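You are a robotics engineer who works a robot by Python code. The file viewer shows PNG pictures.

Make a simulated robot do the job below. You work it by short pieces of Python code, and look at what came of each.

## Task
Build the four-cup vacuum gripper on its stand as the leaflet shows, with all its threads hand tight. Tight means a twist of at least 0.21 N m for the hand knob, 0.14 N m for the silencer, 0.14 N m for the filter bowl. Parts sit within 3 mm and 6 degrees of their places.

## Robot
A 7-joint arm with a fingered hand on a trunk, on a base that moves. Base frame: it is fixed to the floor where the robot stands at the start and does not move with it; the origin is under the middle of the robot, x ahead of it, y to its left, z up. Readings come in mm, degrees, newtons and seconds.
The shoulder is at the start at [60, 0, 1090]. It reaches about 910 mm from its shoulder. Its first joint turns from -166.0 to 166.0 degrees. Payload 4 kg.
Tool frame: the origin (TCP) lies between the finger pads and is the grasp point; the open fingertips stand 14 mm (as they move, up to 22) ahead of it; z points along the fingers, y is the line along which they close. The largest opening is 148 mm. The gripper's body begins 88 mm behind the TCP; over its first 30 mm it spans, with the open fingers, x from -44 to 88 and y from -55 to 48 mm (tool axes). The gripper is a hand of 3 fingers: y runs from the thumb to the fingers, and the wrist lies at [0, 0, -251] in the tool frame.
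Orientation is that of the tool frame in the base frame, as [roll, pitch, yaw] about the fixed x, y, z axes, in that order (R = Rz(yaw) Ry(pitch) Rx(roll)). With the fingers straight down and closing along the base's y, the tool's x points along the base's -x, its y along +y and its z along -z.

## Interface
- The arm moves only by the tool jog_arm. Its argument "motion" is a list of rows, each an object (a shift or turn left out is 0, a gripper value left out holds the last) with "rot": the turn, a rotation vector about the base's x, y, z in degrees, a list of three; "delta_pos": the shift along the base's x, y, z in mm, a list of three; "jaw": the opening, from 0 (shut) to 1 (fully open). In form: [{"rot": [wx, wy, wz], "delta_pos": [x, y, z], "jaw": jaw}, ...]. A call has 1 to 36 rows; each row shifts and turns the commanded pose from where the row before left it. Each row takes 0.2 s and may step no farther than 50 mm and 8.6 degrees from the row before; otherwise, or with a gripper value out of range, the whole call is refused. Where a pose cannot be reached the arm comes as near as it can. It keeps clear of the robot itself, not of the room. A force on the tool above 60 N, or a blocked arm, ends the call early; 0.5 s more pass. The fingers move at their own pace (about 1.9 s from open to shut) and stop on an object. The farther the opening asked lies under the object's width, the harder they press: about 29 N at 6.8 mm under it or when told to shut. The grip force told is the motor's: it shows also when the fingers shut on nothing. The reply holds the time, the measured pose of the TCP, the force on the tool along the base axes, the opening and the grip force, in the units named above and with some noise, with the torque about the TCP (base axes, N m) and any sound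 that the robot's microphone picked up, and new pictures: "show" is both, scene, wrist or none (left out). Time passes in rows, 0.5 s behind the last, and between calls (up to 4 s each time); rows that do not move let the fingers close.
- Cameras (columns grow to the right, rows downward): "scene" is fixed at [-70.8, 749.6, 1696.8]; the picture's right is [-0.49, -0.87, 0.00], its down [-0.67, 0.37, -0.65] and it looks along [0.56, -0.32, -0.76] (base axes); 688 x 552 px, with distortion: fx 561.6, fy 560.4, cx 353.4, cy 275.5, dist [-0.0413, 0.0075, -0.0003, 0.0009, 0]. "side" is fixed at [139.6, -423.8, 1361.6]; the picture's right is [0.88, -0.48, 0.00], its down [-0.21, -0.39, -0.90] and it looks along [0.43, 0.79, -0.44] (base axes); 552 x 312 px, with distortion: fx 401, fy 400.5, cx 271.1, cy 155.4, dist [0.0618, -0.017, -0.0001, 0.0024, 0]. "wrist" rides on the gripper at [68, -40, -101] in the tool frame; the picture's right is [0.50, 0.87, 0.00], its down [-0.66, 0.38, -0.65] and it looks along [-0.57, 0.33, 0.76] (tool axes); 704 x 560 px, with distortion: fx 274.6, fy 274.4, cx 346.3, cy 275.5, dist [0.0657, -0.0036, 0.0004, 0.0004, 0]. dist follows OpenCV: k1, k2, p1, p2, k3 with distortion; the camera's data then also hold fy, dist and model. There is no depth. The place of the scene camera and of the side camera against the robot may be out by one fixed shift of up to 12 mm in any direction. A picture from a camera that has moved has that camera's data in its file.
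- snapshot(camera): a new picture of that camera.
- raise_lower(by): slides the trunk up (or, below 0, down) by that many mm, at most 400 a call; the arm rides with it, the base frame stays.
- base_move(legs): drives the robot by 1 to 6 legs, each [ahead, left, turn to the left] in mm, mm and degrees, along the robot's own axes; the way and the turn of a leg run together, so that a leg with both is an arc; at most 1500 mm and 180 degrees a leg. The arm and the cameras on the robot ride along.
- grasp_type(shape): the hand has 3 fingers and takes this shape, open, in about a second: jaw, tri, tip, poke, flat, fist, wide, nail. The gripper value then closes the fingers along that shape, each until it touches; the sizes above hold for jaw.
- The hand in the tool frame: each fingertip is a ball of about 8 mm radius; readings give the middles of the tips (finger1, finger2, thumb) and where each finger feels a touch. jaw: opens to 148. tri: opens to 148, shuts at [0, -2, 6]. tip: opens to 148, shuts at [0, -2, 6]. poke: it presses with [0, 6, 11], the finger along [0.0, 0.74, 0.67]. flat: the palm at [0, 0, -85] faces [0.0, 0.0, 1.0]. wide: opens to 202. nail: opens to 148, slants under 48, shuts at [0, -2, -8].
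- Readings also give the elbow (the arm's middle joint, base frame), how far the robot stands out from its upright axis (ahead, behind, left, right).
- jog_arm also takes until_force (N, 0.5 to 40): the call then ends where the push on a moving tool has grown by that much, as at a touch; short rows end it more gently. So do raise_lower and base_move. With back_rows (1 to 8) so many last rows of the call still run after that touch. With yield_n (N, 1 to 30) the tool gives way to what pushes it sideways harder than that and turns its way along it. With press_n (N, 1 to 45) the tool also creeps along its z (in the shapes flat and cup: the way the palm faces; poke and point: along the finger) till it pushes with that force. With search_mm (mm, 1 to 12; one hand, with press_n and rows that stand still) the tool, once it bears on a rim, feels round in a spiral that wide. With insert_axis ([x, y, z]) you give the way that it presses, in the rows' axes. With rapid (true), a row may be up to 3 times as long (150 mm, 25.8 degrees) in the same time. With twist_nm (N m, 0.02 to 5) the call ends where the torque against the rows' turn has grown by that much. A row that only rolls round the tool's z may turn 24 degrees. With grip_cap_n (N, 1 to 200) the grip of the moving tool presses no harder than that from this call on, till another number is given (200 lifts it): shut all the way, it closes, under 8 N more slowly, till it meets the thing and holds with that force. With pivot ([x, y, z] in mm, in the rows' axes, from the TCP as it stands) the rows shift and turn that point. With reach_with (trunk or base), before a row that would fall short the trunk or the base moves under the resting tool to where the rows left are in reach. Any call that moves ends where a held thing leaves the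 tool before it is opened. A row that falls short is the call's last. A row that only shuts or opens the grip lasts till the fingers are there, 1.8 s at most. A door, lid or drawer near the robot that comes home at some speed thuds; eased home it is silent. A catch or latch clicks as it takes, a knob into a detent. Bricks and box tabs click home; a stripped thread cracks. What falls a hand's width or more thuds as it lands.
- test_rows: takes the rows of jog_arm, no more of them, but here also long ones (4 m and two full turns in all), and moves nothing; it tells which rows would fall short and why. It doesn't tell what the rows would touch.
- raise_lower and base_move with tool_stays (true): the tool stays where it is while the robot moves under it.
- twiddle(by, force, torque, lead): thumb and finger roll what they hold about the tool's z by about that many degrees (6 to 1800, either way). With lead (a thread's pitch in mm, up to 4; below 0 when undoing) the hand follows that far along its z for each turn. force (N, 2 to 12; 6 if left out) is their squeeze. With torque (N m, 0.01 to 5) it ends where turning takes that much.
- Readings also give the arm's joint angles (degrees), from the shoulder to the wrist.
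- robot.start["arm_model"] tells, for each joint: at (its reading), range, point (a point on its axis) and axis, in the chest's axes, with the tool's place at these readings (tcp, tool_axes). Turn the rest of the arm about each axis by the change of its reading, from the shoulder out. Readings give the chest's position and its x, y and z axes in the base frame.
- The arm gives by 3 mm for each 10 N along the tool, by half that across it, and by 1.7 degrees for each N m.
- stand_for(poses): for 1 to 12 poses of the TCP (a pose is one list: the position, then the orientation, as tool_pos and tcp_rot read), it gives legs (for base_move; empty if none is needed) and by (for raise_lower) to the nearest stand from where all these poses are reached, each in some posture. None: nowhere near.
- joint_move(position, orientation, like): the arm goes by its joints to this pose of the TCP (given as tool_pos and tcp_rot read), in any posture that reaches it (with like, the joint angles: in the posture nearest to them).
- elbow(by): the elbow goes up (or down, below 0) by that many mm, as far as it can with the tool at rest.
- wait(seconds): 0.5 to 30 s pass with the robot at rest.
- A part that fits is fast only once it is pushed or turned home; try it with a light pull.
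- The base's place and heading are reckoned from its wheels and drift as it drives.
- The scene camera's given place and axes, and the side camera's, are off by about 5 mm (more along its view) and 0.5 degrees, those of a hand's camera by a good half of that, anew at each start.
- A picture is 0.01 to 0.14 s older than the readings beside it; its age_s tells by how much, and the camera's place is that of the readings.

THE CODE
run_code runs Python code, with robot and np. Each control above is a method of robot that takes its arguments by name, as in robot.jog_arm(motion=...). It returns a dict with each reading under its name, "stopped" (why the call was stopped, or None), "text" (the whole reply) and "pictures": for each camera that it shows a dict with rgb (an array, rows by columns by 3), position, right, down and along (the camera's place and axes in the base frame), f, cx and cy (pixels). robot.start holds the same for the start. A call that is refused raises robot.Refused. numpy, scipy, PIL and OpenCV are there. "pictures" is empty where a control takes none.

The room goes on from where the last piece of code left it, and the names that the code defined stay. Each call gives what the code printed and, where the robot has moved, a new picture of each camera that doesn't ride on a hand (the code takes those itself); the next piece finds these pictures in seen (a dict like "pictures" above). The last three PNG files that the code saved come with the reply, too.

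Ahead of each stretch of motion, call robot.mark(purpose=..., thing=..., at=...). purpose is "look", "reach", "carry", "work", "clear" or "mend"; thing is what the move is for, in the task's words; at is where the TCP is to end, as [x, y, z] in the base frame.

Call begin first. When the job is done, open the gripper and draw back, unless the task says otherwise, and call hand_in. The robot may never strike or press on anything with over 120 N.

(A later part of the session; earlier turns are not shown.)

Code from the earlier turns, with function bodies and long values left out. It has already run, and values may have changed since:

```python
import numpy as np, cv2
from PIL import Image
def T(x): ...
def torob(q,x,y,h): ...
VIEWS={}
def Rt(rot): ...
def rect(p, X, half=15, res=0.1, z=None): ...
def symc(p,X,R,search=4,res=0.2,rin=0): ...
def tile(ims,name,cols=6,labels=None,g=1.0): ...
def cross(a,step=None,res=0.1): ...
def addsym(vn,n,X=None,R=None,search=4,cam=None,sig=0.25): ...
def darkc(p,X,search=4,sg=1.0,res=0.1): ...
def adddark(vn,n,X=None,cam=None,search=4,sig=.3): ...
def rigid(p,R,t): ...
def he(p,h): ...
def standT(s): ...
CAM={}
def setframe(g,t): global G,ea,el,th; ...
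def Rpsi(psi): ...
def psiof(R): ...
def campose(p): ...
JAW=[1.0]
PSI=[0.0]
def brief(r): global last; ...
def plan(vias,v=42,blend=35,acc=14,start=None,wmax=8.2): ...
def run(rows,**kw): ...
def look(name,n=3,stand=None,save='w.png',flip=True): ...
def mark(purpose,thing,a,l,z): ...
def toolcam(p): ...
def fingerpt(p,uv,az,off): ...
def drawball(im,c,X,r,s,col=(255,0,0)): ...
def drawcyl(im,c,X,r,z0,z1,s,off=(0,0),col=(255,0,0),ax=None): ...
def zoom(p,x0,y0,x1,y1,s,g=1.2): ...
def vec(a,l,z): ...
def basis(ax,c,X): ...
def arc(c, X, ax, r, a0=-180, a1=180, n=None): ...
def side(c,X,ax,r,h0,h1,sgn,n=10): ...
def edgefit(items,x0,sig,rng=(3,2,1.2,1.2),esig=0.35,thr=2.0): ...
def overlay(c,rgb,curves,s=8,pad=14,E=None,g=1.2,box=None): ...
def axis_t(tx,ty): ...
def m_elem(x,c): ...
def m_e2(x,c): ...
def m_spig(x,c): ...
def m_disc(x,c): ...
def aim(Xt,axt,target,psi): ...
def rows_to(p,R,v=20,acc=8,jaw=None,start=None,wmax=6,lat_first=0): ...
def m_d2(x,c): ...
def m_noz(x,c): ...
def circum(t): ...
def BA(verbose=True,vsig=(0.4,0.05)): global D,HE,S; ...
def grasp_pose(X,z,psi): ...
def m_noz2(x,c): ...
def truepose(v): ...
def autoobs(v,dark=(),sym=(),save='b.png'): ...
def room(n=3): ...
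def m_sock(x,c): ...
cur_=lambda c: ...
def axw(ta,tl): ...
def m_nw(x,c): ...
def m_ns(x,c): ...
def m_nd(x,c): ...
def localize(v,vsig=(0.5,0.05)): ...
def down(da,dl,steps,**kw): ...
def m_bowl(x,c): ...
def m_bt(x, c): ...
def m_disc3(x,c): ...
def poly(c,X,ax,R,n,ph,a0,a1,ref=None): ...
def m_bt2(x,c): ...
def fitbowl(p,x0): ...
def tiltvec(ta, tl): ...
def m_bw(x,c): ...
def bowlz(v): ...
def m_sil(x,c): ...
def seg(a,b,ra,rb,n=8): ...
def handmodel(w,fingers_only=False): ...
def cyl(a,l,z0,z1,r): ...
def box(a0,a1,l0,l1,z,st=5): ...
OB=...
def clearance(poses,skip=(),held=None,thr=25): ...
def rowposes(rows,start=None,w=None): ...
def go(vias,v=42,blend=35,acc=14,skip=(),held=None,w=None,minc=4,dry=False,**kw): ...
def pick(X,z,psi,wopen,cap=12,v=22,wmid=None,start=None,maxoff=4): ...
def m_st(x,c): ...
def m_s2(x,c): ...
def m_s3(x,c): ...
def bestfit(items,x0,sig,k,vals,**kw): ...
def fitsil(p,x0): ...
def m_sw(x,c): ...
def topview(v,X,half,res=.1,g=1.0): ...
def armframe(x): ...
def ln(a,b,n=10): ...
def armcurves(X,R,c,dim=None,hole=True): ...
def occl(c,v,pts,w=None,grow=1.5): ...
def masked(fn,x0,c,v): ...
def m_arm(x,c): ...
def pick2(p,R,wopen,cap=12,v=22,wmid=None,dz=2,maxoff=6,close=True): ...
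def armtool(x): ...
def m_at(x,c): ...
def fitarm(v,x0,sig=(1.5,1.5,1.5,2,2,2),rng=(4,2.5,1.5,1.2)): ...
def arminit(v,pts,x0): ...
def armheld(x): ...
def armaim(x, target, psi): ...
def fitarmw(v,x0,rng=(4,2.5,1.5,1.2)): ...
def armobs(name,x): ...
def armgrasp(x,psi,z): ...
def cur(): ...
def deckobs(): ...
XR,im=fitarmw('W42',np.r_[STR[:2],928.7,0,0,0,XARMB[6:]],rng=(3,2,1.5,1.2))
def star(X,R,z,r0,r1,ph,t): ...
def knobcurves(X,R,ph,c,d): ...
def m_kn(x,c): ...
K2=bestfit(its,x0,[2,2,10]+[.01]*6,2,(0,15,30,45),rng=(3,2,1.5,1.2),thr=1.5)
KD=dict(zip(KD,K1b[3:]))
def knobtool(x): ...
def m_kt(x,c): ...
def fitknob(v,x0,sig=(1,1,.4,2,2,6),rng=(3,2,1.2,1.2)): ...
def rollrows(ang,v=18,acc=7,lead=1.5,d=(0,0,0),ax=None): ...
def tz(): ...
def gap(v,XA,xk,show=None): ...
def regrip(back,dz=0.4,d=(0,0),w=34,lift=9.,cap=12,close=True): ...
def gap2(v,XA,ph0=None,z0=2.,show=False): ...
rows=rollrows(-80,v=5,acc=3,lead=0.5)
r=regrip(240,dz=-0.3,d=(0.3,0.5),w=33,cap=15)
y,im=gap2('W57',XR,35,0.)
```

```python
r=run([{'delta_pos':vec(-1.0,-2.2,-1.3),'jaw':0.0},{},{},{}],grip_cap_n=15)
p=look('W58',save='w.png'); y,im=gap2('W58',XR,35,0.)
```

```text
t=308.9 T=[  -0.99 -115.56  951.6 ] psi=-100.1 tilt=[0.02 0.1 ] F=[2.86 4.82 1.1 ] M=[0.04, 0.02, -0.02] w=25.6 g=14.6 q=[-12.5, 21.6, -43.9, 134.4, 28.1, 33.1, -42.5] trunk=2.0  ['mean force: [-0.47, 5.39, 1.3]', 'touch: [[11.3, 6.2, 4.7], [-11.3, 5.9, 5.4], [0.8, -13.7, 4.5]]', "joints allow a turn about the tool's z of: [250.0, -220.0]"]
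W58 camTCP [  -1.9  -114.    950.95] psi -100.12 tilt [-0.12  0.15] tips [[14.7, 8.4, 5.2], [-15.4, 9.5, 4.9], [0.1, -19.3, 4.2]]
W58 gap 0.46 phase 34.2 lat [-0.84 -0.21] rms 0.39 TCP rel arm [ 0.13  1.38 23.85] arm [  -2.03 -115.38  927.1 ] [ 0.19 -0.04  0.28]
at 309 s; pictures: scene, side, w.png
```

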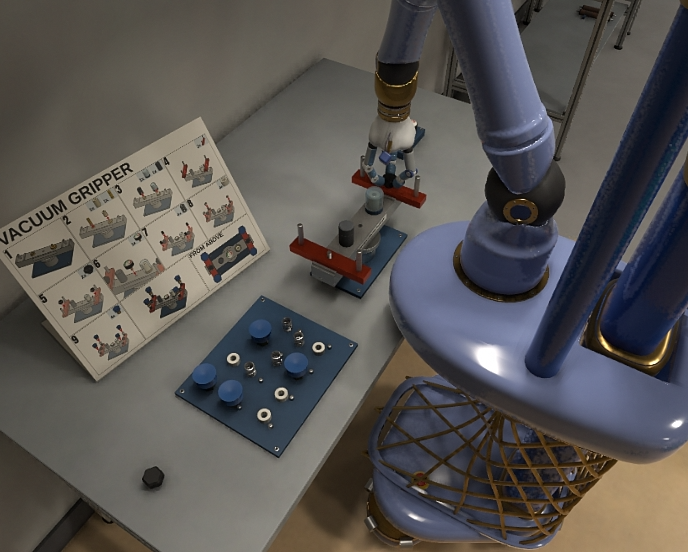

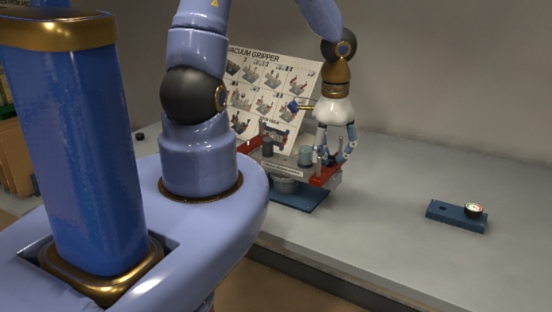

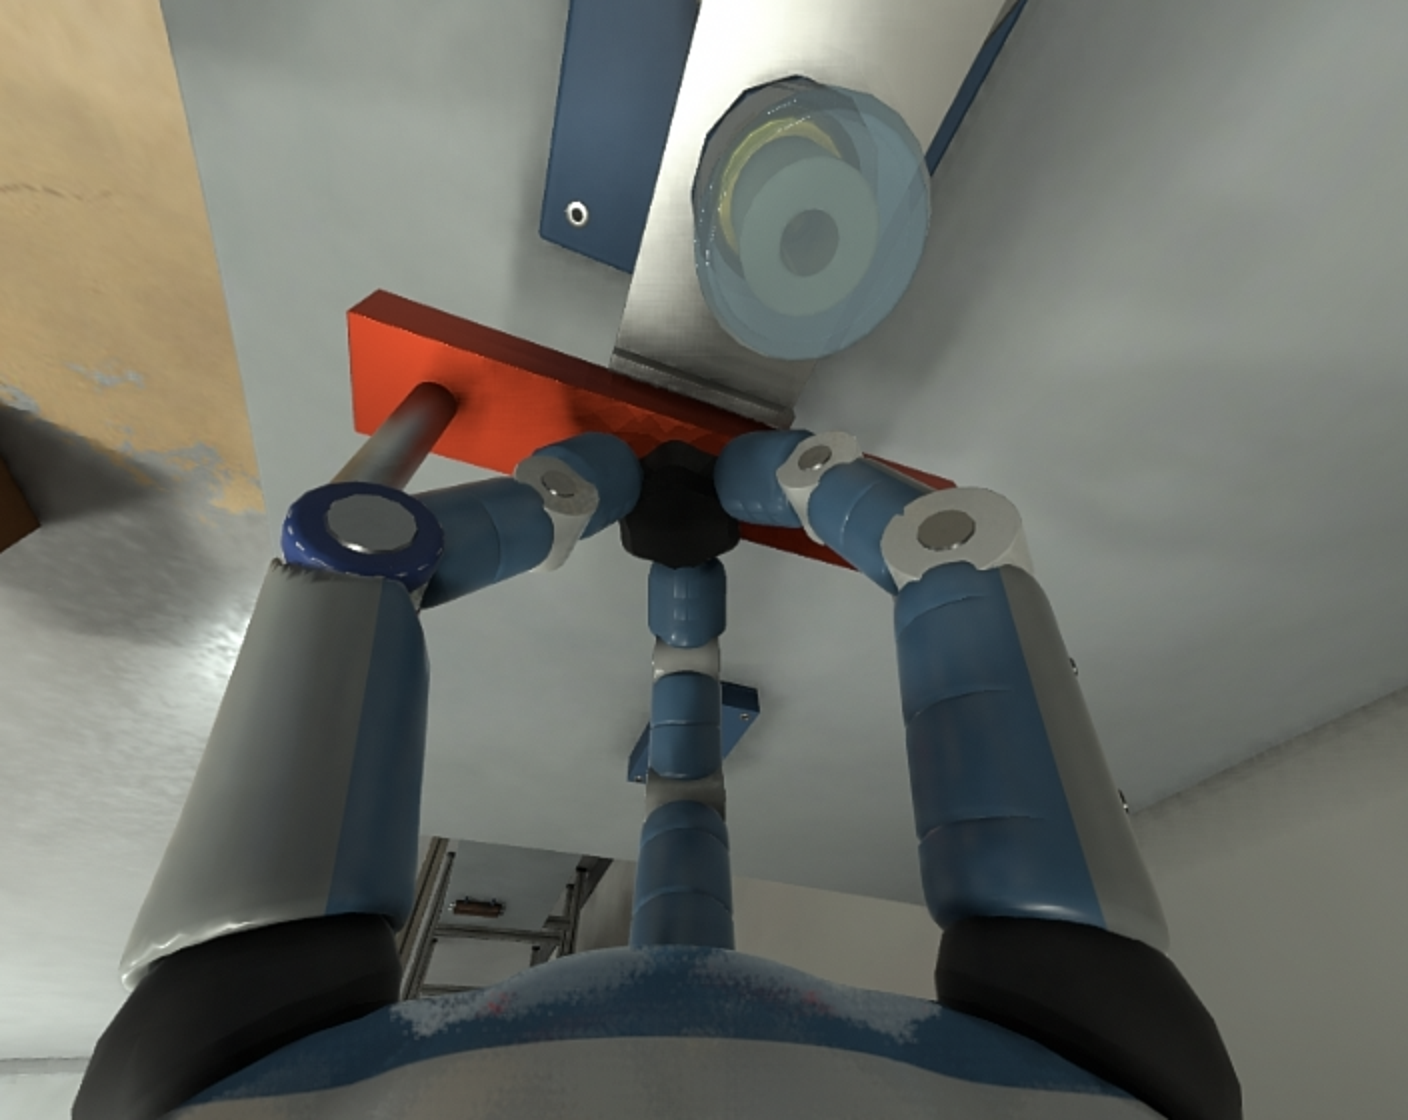

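```python
rows=rollrows(-215,v=6.5,acc=3,lead=0.8); rows[0]['delta_pos']=vec(0,0.7,0); print(len(rows))
r=run(rows,twist_nm=0.28)
print(r['text'])
p=look('W59'); y,im=gap2('W59',XR,None,0.); Image.fromarray(im).save('a.png')
```

```text
35
t=316.4 T=[  -3.37 -115.96  950.6 ] psi=-315.0 tilt=[ 0.21 -0.21] F=[-1.18 -0.49 -0.2 ] M=[-0.02, 0.03, 0.05] w=26.0 g=14.8 q=[-38.8, 54.7, -83.1, 135.1, 67.6, 61.1, 137.5] trunk=2.0  ['touch: [[10.5, 5.9, 5.1], [-12.1, 6.9, 5.0], [0.8, -13.7, 4.6]]', "joints allow a turn about the tool's z of: [40.0, -360.0]"]
time_s: 316.4
tool_pos: [669.0, 226.9, 950.6]
tcp_rot: [-179.7, 0.0, -106.3]
ft_force: [-0.8, -1.0, -0.2]
wrist_torque: [-0.02, 0.03, 0.05]
width: 26.0
grasp_force: 14.8
shape: tip
fingertips: [[14.9, 9.5, 5.0], [-15.4, 9.5, 4.9], [0.1, -19.3, 4.2]]
touch: [[10.5, 5.9, 5.1], [-12.1, 6.9, 5.0], [0.8, -13.7, 4.6]]
joint angles: [-38.8, 54.7, -83.1, 135.1, 67.6, 61.1, 137.5]
elbow: [487.7, 459.5, 1345.0]
joints allow a turn about the tool's z of: [40.0, -360.0]
trunk travel left (down, up): [-588.0, 2.0]
robot x, y, heading: [300.6, 180.9, 29.7]
stands out: [399.0, 330.0, 338.0, 319.0]
chest position: [300.5, 184.1, 1152.6]
chest axes: [[0.8693, 0.4944, 0.0001], [-0.4944, 0.8693, 0.0], [-0.0001, 0.0, 1.0]]
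W59 camTCP [  -3.24 -115.13  950.22] psi 45.07 tilt [ 0.16 -0.18] tips [[14.9, 9.5, 5.0], [-15.4, 9.5, 4.9], [0.1, -19.3, 4.2]]
W59 gap 0.21 phase 33.6 lat [0.14 0.28] rms 0.38 TCP rel arm [-2.37 -1.37 23.  ] arm [  -0.87 -113.76  927.22] [0.58 0.08 0.46]
at 316 s; pictures: scene, side, w.png, a.png
```

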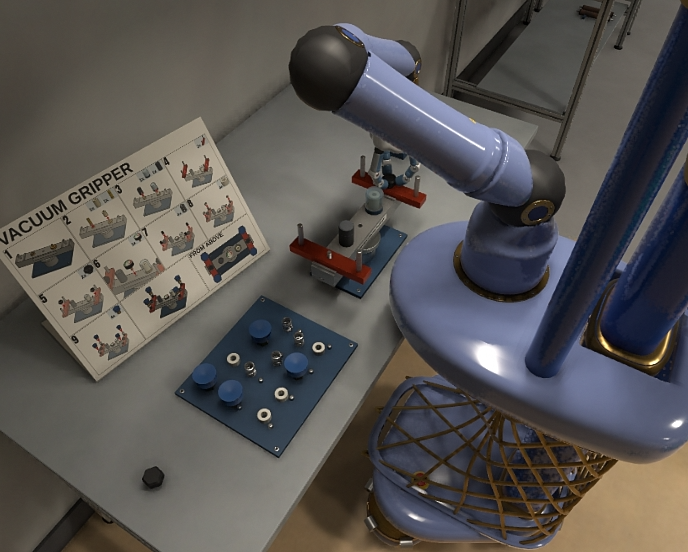

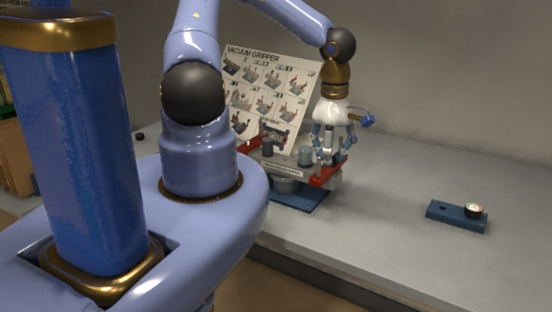

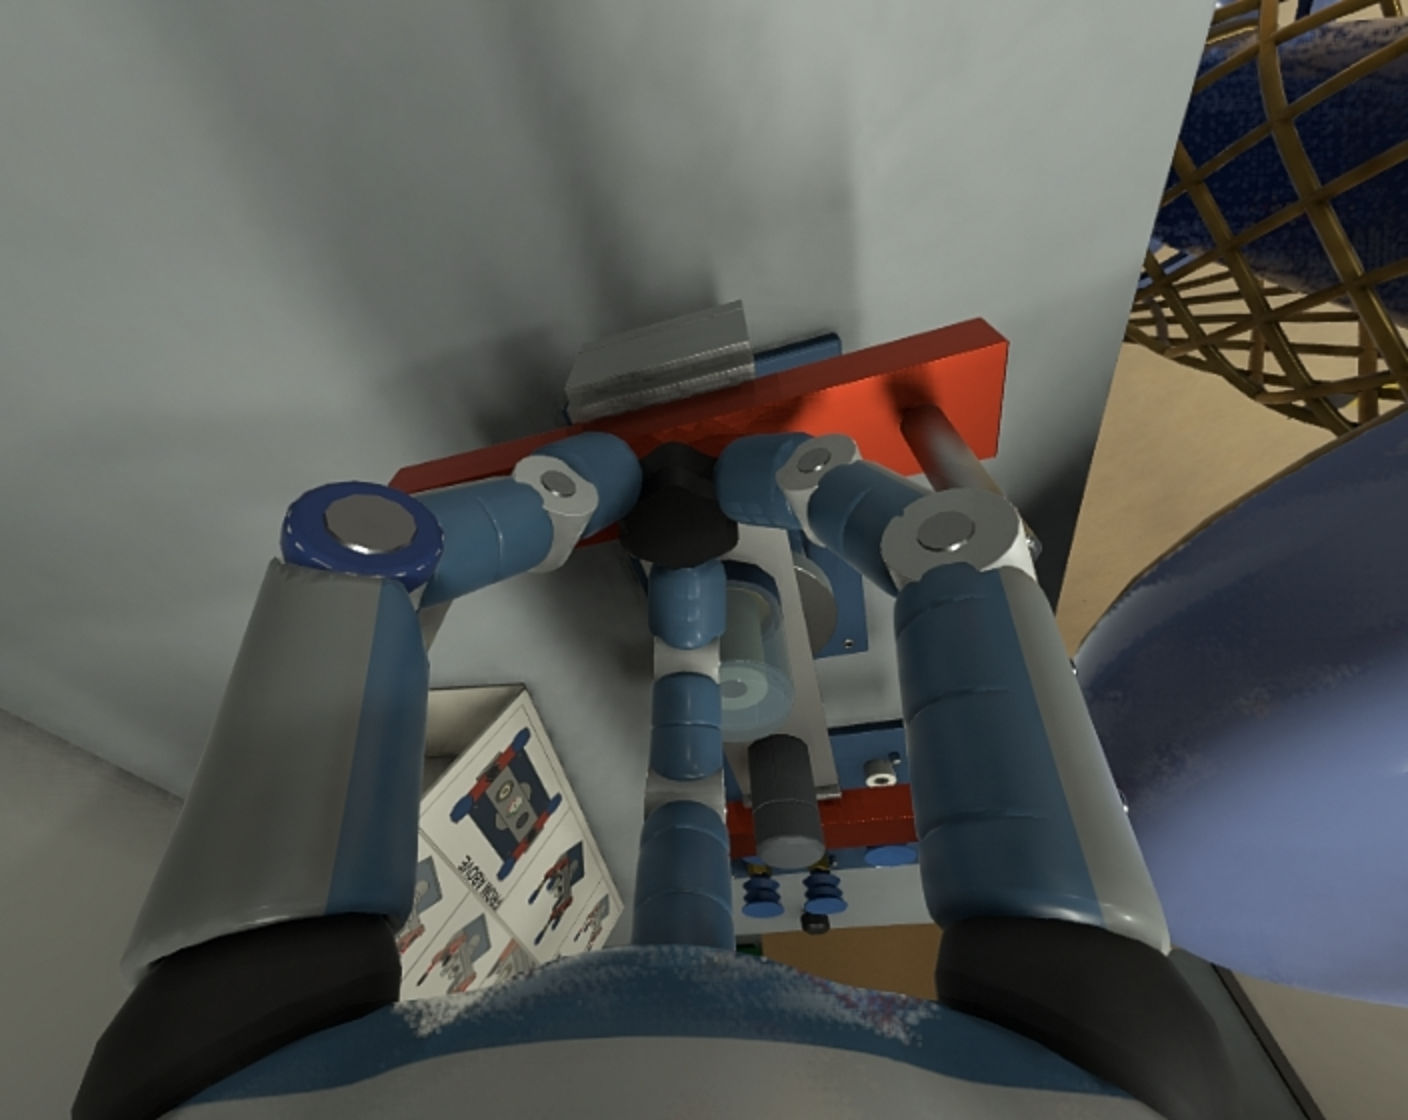

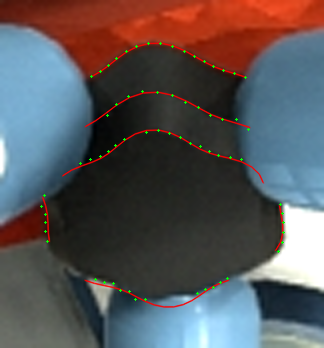

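```python
rows=rollrows(-33,v=5,acc=3,lead=1.0)
r=run(rows,twist_nm=0.26)
p=look('W60'); y,im=gap2('W60',XR,34,0.); Image.fromarray(im).save('a.png')
```

```text
t=318.6 T=[  -3.28 -115.79  950.8 ] psi=-348.2 tilt=[-0.23 -0.36] F=[-2.73  2.52  0.1 ] M=[0.01, 0.02, 0.03] w=25.8 g=14.6 q=[-39.3, 59.3, -85.5, 134.7, 69.6, 65.8, 169.5] trunk=2.0  ['touch: [[10.5, 6.9, 5.2], [-11.8, 7.9, 4.7], [-0.1, -13.2, 4.6]]', "joints allow a turn about the tool's z of: [0.0, -360.0]"]
W60 camTCP [  -4.15 -115.24  951.86] psi 11.62 tilt [-0.3  -0.26] tips [[13.5, 9.3, 5.1], [-17.4, 10.6, 4.4], [0.1, -19.3, 4.2]]
W60 gap -0.85 phase 33.5 lat [0.01 0.21] rms 0.38 TCP rel arm [-2.63 -0.65 22.74] arm [  -1.52 -114.59  929.12] [ 0.2  -0.07  0.08]
at 319 s; pictures: scene, side, w.png, a.png
```

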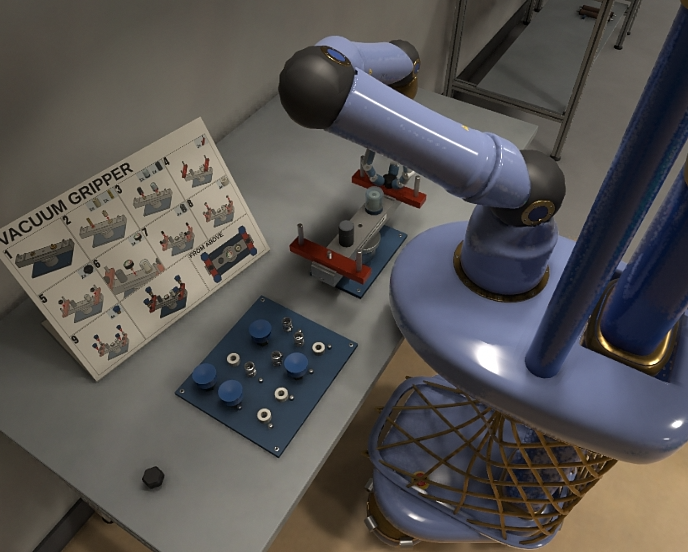

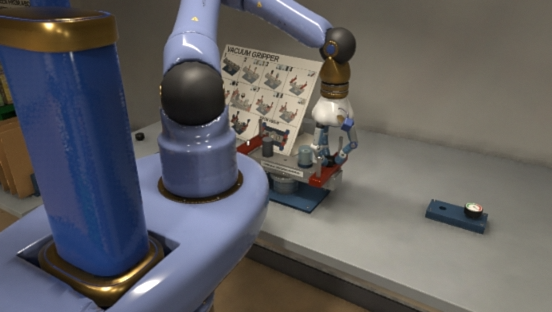

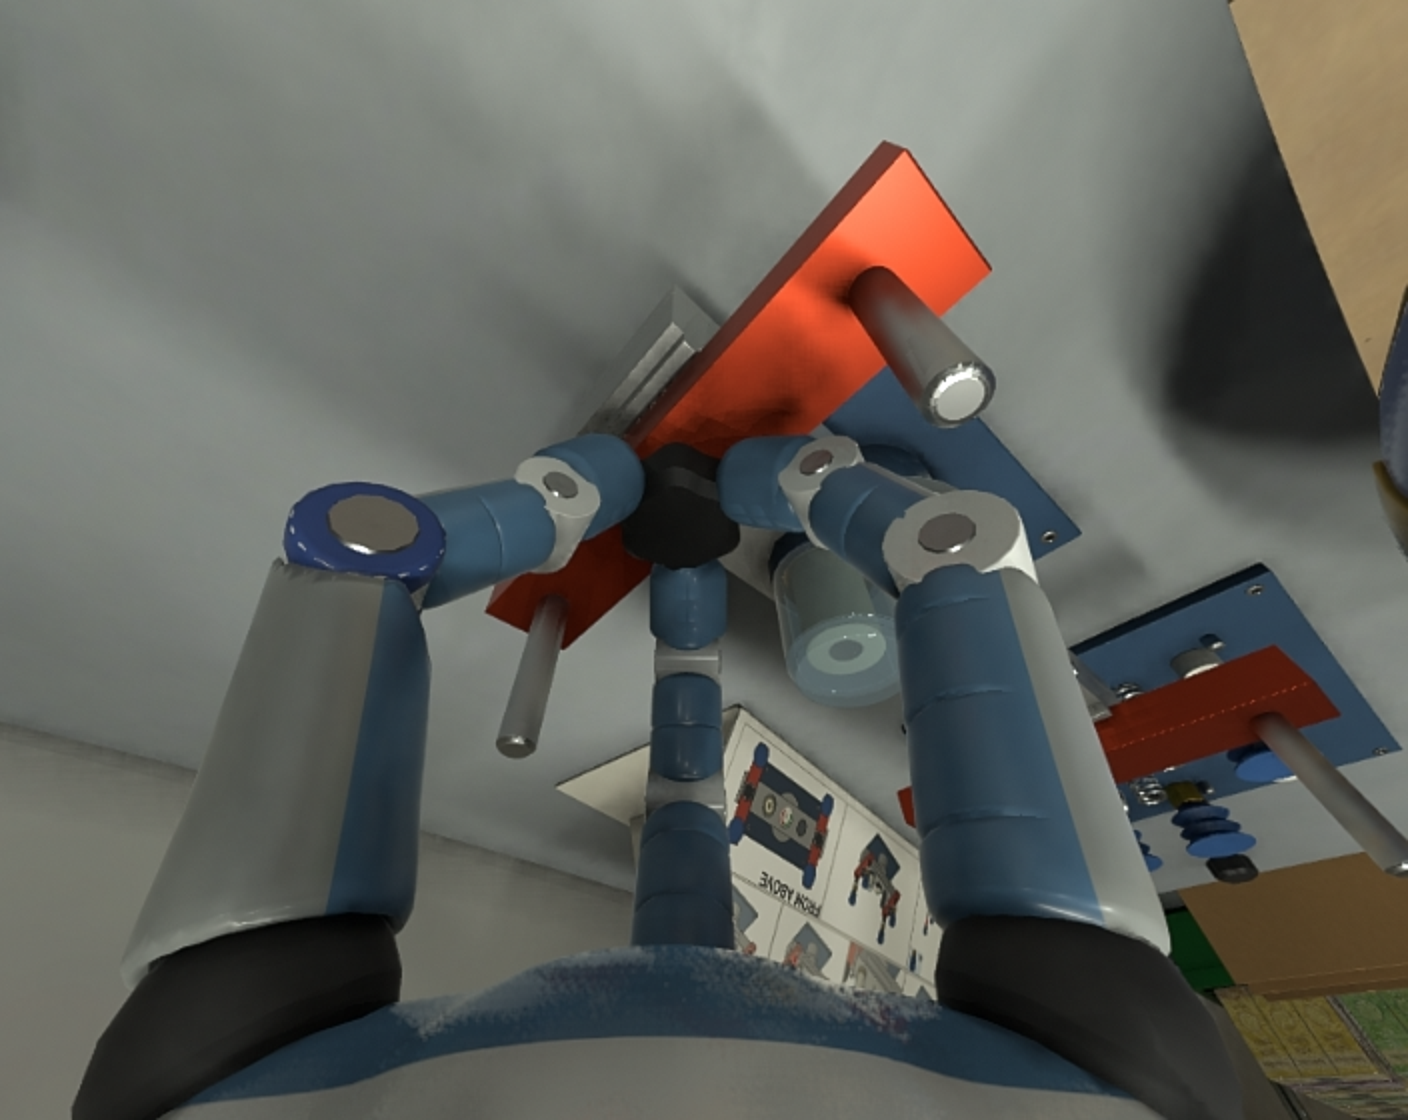

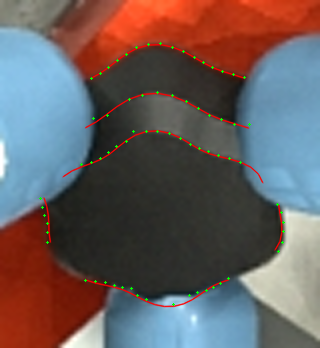

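```python
r=regrip(240,dz=-1.5,d=(0.6,-0.3),w=33,cap=15,close=False)
p=look('W61',save='w.png'); y,im=gap2('W61',XR,34,-0.5)
xk,im=fitknob('W61',[0,0,24,0,0,34],sig=(2,2,1,.3,.3,6))
```

```text
t=322.7 T=[  -2.42 -115.68  948.9 ] psi=-108.2 tilt=[-0.13 -0.06] F=[-0.11  0.63  0.2 ] M=[-0.04, 0.0, 0.03] w=33.1 g=0.1 q=[-13.1, 22.3, -44.6, 134.7, 29.3, 32.7, -35.5] trunk=2.0  ["joints allow a turn about the tool's z of: [240.0, -230.0]"]
W61 camTCP [  -2.41 -114.78  948.88] psi -108.18 tilt [-0.08 -0.07] tips [[20.7, 12.0, 6.9], [-20.0, 11.8, 5.1], [-0.1, -23.5, 6.2]]
W61 gap -0.68 phase 33.2 lat [-1.08  0.03] rms 0.36 TCP rel arm [-0.96  0.44 21.01] arm [  -1.44 -115.22  927.87] [0.3  0.1  0.01]
knob in tool [ 4.64 -1.33 15.63 -4.   -0.42 26.24] rms 0.33 tips (array([0.41, 0.05, 6.07]), np.float64(23.551213293802345)) | bottom [  -2.24 -109.98  933.24] up [-3.58  1.72]
at 323 s; pictures: scene, side, w.png
```

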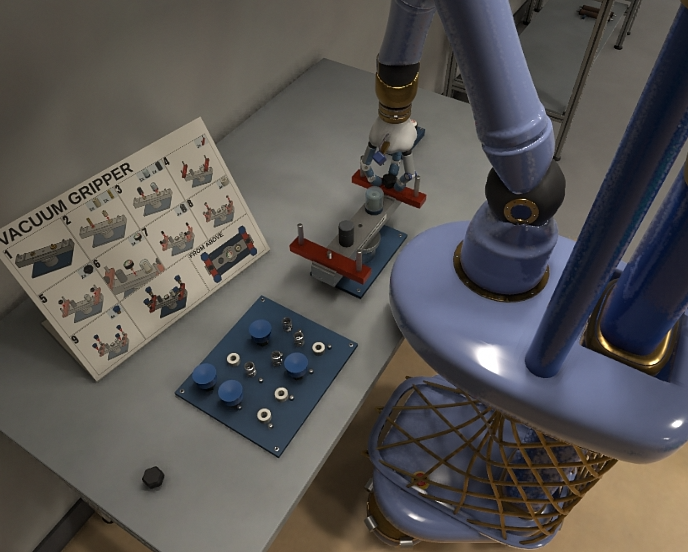

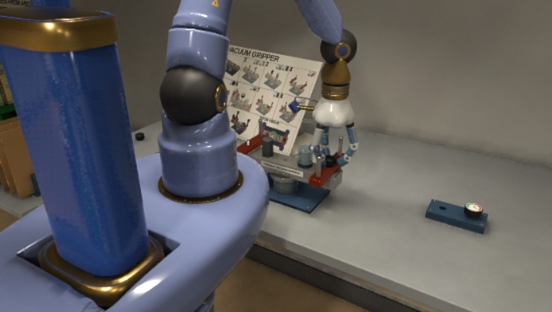

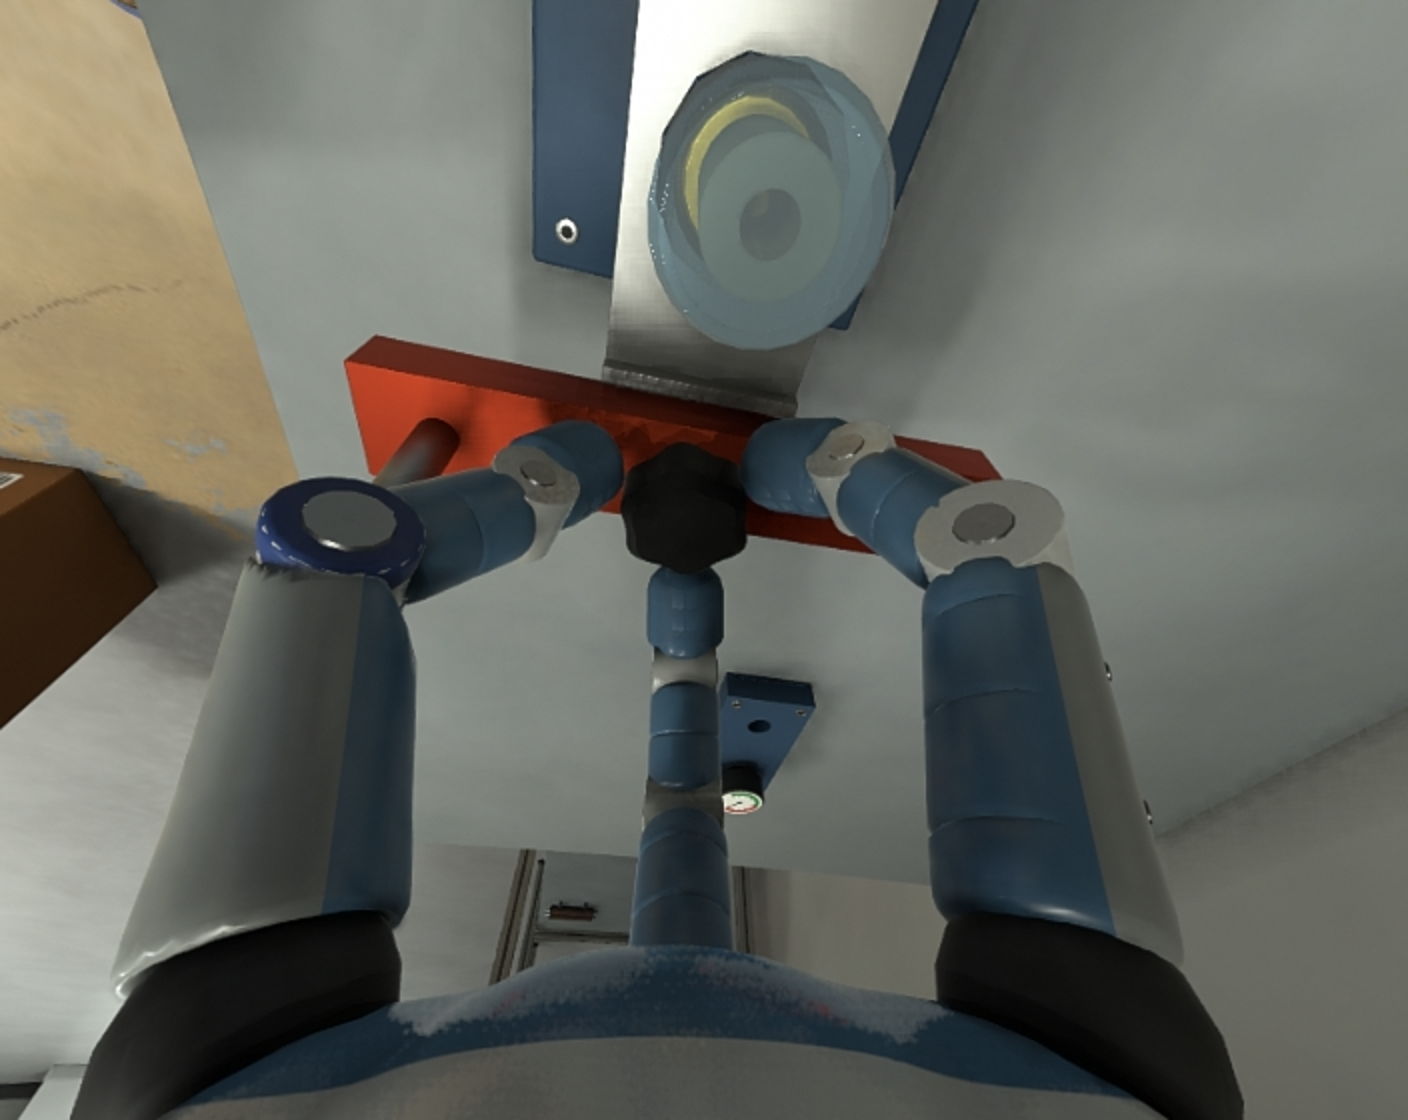

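```python
r=run([{'delta_pos':vec(0.6,0,1.4),'jaw':29/148},{'jaw':0.0},{},{}],grip_cap_n=15)
if r['grasp_force']>10:
    rows=rollrows(-215,v=6.5,acc=3,lead=0.8)
    r=run(rows,twist_nm=0.28)
    print(r['text'])
p=look('W62'); y,im=gap2('W62',XR,None,-1.); Image.fromarray(im).save('a.png')
```

```text
t=324.3 T=[  -1.72 -116.07  950.4 ] psi=-108.3 tilt=[-0.19  0.06] F=[-0.37 -0.25  0.5 ] M=[0.01, 0.01, 0.02] w=22.9 g=10.8 q=[-13.2, 22.2, -44.8, 134.5, 29.1, 33.0, -35.3] trunk=2.0  ['mean force: [-0.71, -0.23, 0.15]', 'touch: [[11.4, 7.3, 6.6], [-10.5, 6.4, 4.6], [-0.5, -12.5, 5.9]]', "joints allow a turn about the tool's z of: [240.0, -220.0]"]
t=328.1 T=[  -2.45 -115.32  948.8 ] psi=-195.6 tilt=[0.11 0.39] F=[-3.56  1.83 -0.5 ] M=[-0.02, 0.03, 0.27] w=23.0 g=15.0 q=[-28.5, 32.1, -64.6, 134.6, 47.6, 41.1, 34.7] trunk=2.0 stopped in row 15: the torque grew by the amount asked; the commanded pose is now the measured one ['touch: [[12.6, 5.7, 5.8], [-11.0, 5.9, 4.6], [1.3, -14.9, 6.1]]', "joints allow a turn about the tool's z of: [160.0, -310.0]", 'stopped in row 15: the torque grew by the amount asked; the commanded pose is now the measured one']
time_s: 328.1
tool_pos: [669.5, 227.9, 948.8]
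tcp_rot: [-179.6, 0.0, 13.1]
ft_force: [-4.0, -0.1, -0.5]
wrist_torque: [-0.02, 0.03, 0.27]
width: 23.0
grasp_force: 15.0
shape: tip
fingertips: [[18.0, 8.1, 7.0], [-15.3, 10.3, 5.2], [0.1, -20.0, 6.5]]
touch: [[12.6, 5.7, 5.8], [-11.0, 5.9, 4.6], [1.3, -14.9, 6.1]]
joint angles: [-28.5, 32.1, -64.6, 134.6, 47.6, 41.1, 34.7]
elbow: [483.0, 361.5, 1428.3]
joints allow a turn about the tool's z of: [160.0, -310.0]
trunk travel left (down, up): [-588.0, 2.0]
robot x, y, heading: [300.6, 180.9, 29.7]
stands out: [447.0, 330.0, 339.0, 319.0]
chest position: [300.3, 184.4, 1152.2]
chest axes: [[0.8693, 0.4943, 0.0002], [-0.4943, 0.8693, -0.0004], [-0.0004, 0.0002, 1.0]]
stopped in row 15: the torque grew by the amount asked; the commanded pose is now the measured one
W62 camTCP [  -2.57 -115.55  949.86] psi 164.49 tilt [0.   0.41] tips [[18.0, 8.1, 7.0], [-15.3, 10.3, 5.2], [0.1, -20.0, 6.5]]
W62 gap -1.16 phase 42.3 lat [-1.61  0.73] rms 0.41 TCP rel arm [-1.42 -0.38 21.43] arm [  -1.15 -115.16  928.43] [-0.04  0.05  0.  ]
at 328 s; pictures: scene, side, w.png, a.png
```

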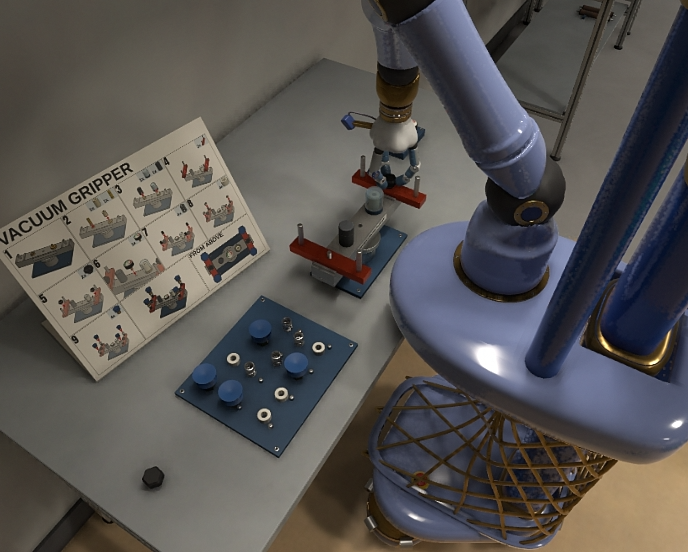

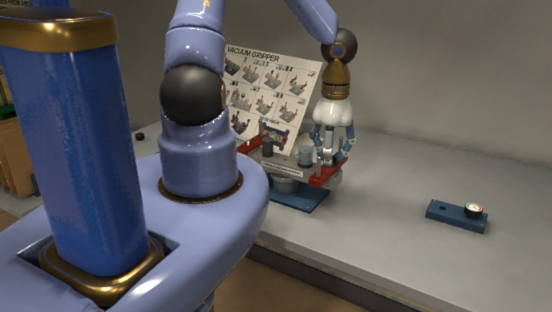

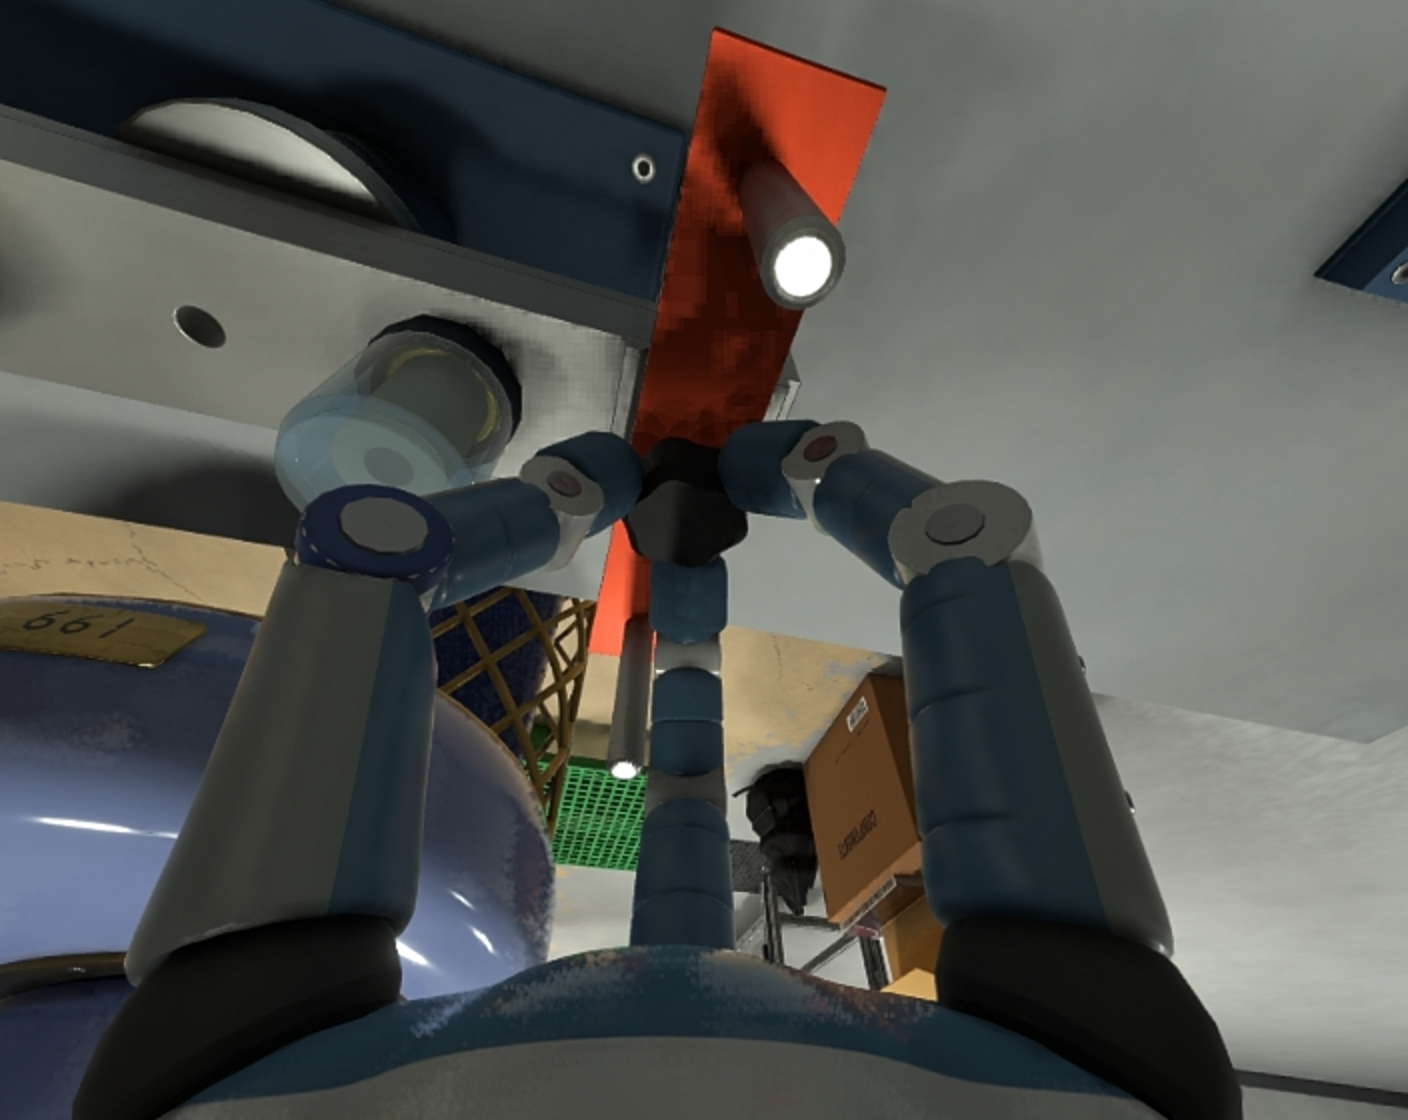

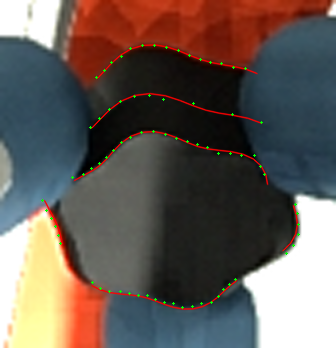

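```python
OB.pop('studR',None); OB['knobR']=cyl(-1.5,-115.2,929,950,16)
def go2(vias,pre=(),w0=None,v=42,blend=35,acc=14,skip=(),held=None,w=None,minc=4,dry=False,**kw):
    j=JAW[0]
    if w0 is not None: JAW[0]=w0/148
    rows=plan(vias,v,blend,acc); cl=clearance(rowposes(rows,w=w),skip,held); JAW[0]=j
    rows=([{'jaw':w0/148}] if w0 is not None else [])+list(pre)+rows
    t=robot.test_rows(motion=rows[:36])['text']; print(len(rows),'rows; clearance',cl)
    if not t.startswith('every row'): print(t); raise RuntimeError('not in reach')
    if any(x[0]<minc for x in cl.values()): raise RuntimeError('too close')
    if dry: return rows
    return run(rows,**kw)
print(K2, T(np.r_[K2[:2],821]), PSI)
vias=[(-2.3,-115.4,985,-195,33),(-2,-110,1025,-178,36),(15,330,1020,-85,44),(32.8,573.6,945,-42,44),(32.8,573.6,878,-38,44)]
rows=go2(vias,w0=33,dry=True,minc=-5,blend=[15,35,60,40])
ps=rowposes(rows[1:],w=33)
for k in ['knobR','bowl','armRnear','armRfar']:
    print(k,[clearance([q],[x for x in OB if x!=k]).get(k,(99,))[0] for q in ps[:21:2]])
```

```text
[369.61 849.15  52.62  14.2    0.85   5.96  18.2   21.99   2.19] [ 32.83 573.62 821.  ] [np.float64(-195.6)]
26 rows; clearance {'beam': (22.3, 0), 'bowl': (5.9, 0), 'armRnear': (4.2, 0), 'armR': (9.9, 0), 'knobR': (-1.5, 1)}
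knobR [-1.5, -0.1, 13.0, 99, 99, 99, 99, 99, 99, 99, 99]
bowl [5.9, 8.5, 14.5, 23.2, 99, 99, 99, 99, 99, 99, 99]
armRnear [4.2, 6.3, 12.3, 21.6, 99, 99, 99, 99, 99, 99, 99]
armRfar [99, 99, 99, 99, 99, 99, 99, 99, 99, 99, 99]
at 328 s; pictures: scene, side
```

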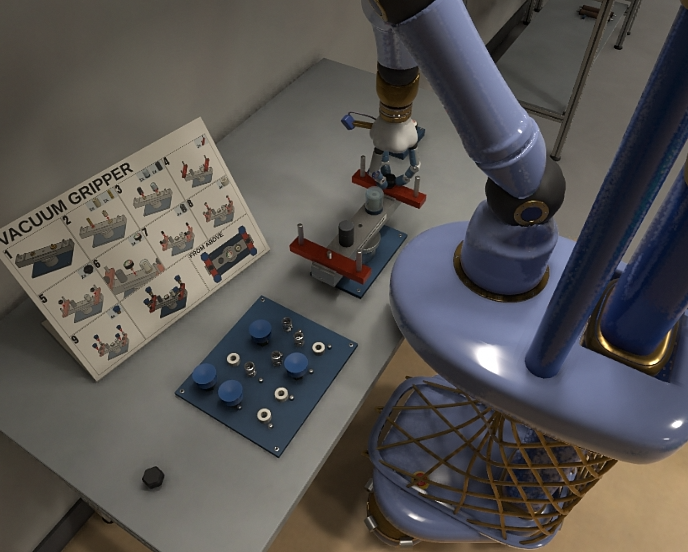

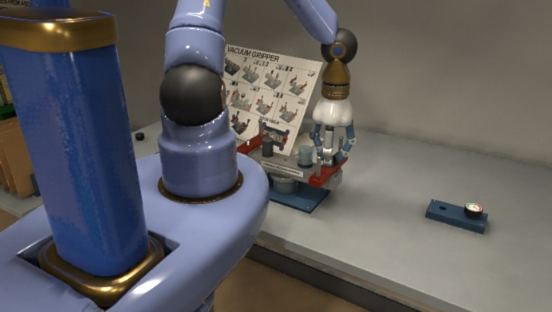

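```python
mark('reach','hand knob',32.8,573.6,839.5)
vias[0]=(-2.3,-115.4,985,-195,35)
r=go2(vias,w0=35,skip=('knobR',),minc=3,blend=[15,35,60,40])
p=look('W63')
```

```text
26 rows; clearance {'beam': (22.4, 0), 'bowl': (5.1, 0), 'armRnear': (3.8, 0), 'armR': (10.0, 0)}
t=334.6 T=[ 32.84 573.22 880.4 ] psi=-38.5 tilt=[0.14 0.02] F=[-0.06 -0.53  0.1 ] M=[0.0, -0.03, -0.03] w=43.5 g=0.0 q=[-70.6, 71.9, -31.2, 47.1, 32.1, 67.2, -4.2] trunk=2.0  ["joints allow a turn about the tool's z of: [180.0, -180.0]"]
W63 camTCP [ 31.18 572.98 880.22] psi -38.53 tilt [0.18 0.08] tips [[25.9, 15.2, 6.4], [-25.1, 14.1, 5.0], [0.3, -30.4, 6.2]]
at 335 s; pictures: scene, side, w.png
```

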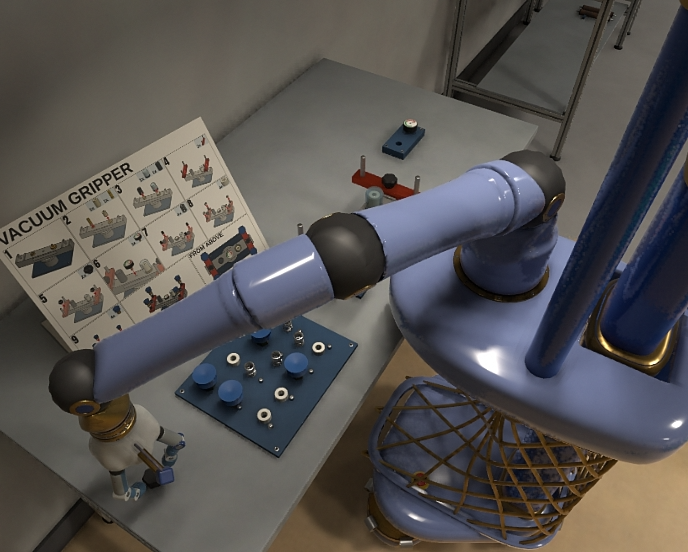

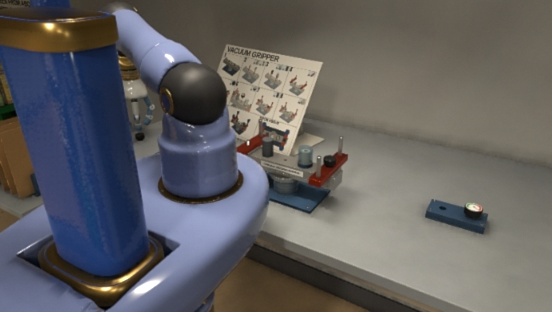

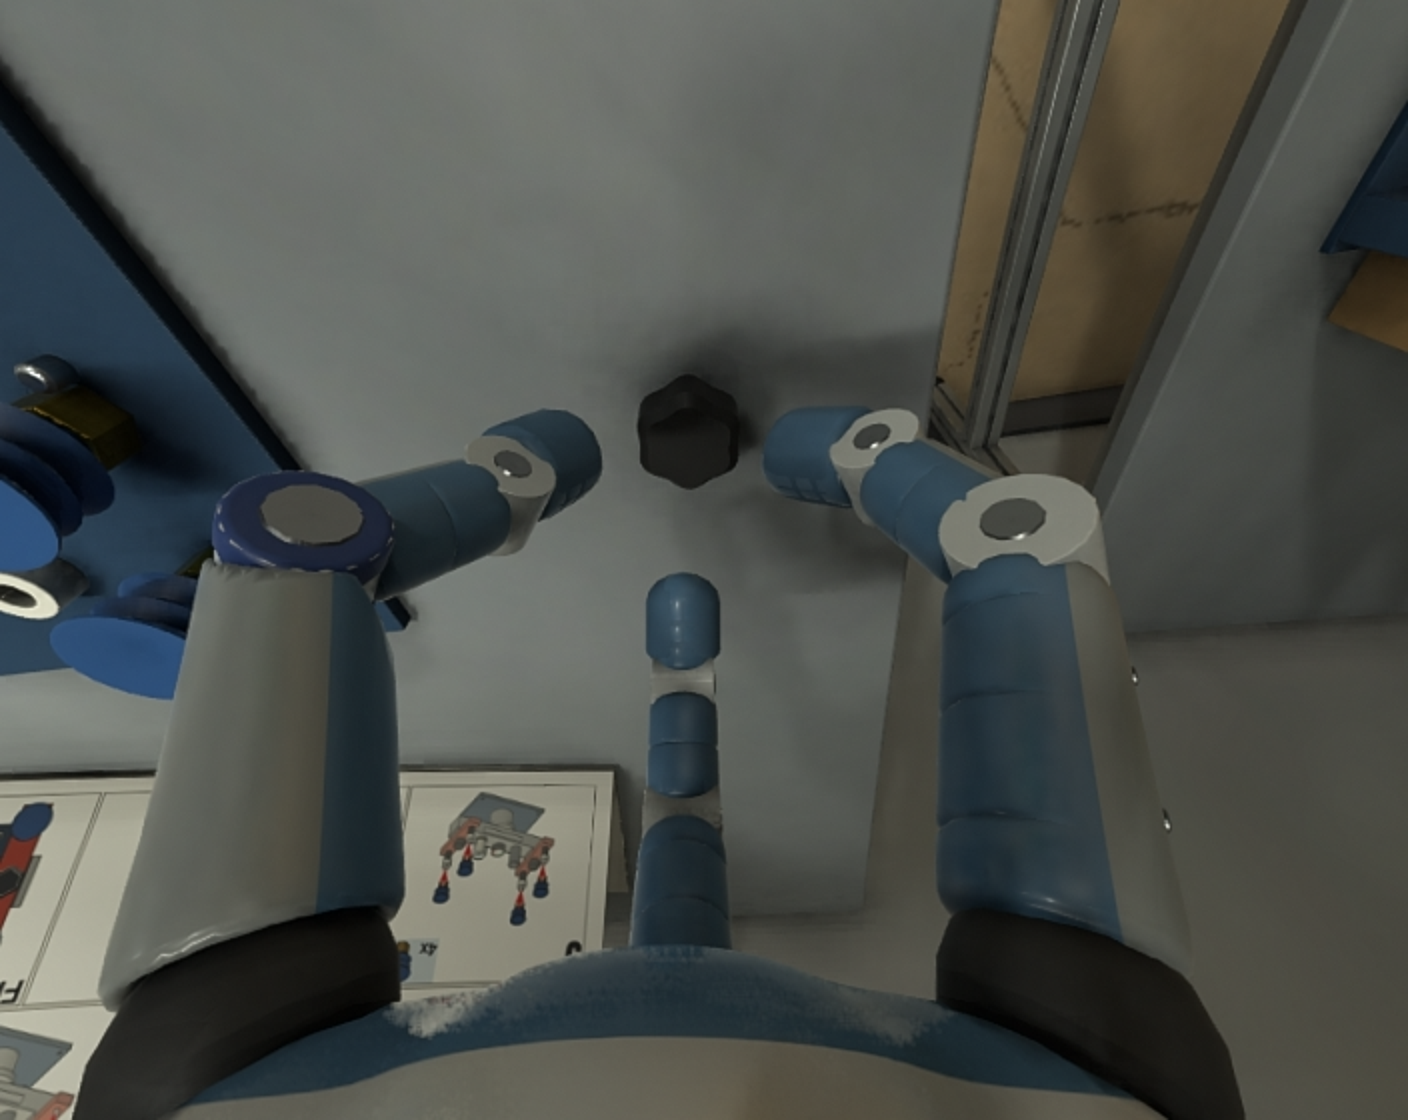

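```python
c=CAM['W63']; x0=np.r_[K2[:3],list(KD.values())]
xk2=edgefit([(c,VIEWS['W63']['rgb']*2,m_kn)],x0,[3,3,6]+[.01]*6,rng=(6,3,2,1.2),thr=1.5)
print(T(np.r_[xk2[:2],821]),xk2[2],edgefit.rms)
Image.fromarray(overlay(c,VIEWS['W63']['rgb']*2,m_kn(xk2,c),8,pad=10,E=edgefit.M[0],g=1.3)).save('a.png')
print(T(cur()[0]))
```

```text
[ 32.92 573.91 821.  ] 52.51995629400871 0.2552605235306544
[ 31.5  573.07 880.17]
at 335 s; pictures: a.png
```

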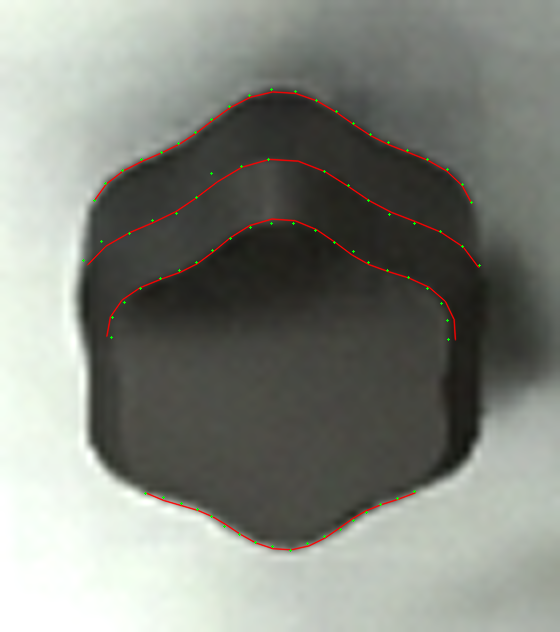

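```python
pg,Rg=grasp_pose(xk2,840.3,-37.5)
r=pick2(pg,Rg,42,cap=12,wmid=38,dz=1.5)
p=look('W64'); xk,im=fitknob('W64',[-.8,.4,19.5,0,0,30],sig=(1,1,1,2,2,6)); Image.fromarray(im).save('a.png')
```

```text
t=335.9 T=[ 37.31 574.31 841.4 ] psi=-37.3 tilt=[-0.18 -0.24] F=[ 0.02  0.67 -0.5 ] M=[-0.01, 0.02, -0.01] w=43.0 g=0.1 q=[-68.8, 77.2, -29.7, 42.7, 32.0, 66.0, -4.5] trunk=2.0  ["joints allow a turn about the tool's z of: [180.0, -180.0]"]
left to go [-2.73 -0.51 -0.54] [ 0.2  -0.02 -0.26]
t=337.7 T=[ 32.61 574.26 840.3 ] psi=-37.3 tilt=[-0.12 -0.16] F=[-0.03  0.36  0.6 ] M=[0.03, 0.0, -0.03] w=22.4 g=11.9 q=[-69.3, 76.5, -29.6, 44.3, 32.0, 65.1, -4.8] trunk=2.0  ['mean force: [0.45, -0.16, -0.15]', 'touch: [[10.3, 6.3, 5.4], [-11.7, 7.6, 5.3], [0.7, -12.9, 4.9]]', "joints allow a turn about the tool's z of: [180.0, -180.0]"]
W64 camTCP [ 33.33 573.15 841.03] psi -37.41 tilt [-0.   -0.19] tips [[15.6, 8.7, 6.7], [-16.4, 8.8, 5.8], [0.4, -18.9, 5.0]]
knob in tool [-1.29  0.36 19.83  0.63  0.7  31.01] rms 0.35 tips (array([-0.43, -0.46,  5.83]), np.float64(18.46054723779373)) | bottom [ 34.57 572.59 821.2 ] up [0.94 0.26]
at 338 s; pictures: scene, side, w.png, a.png
```

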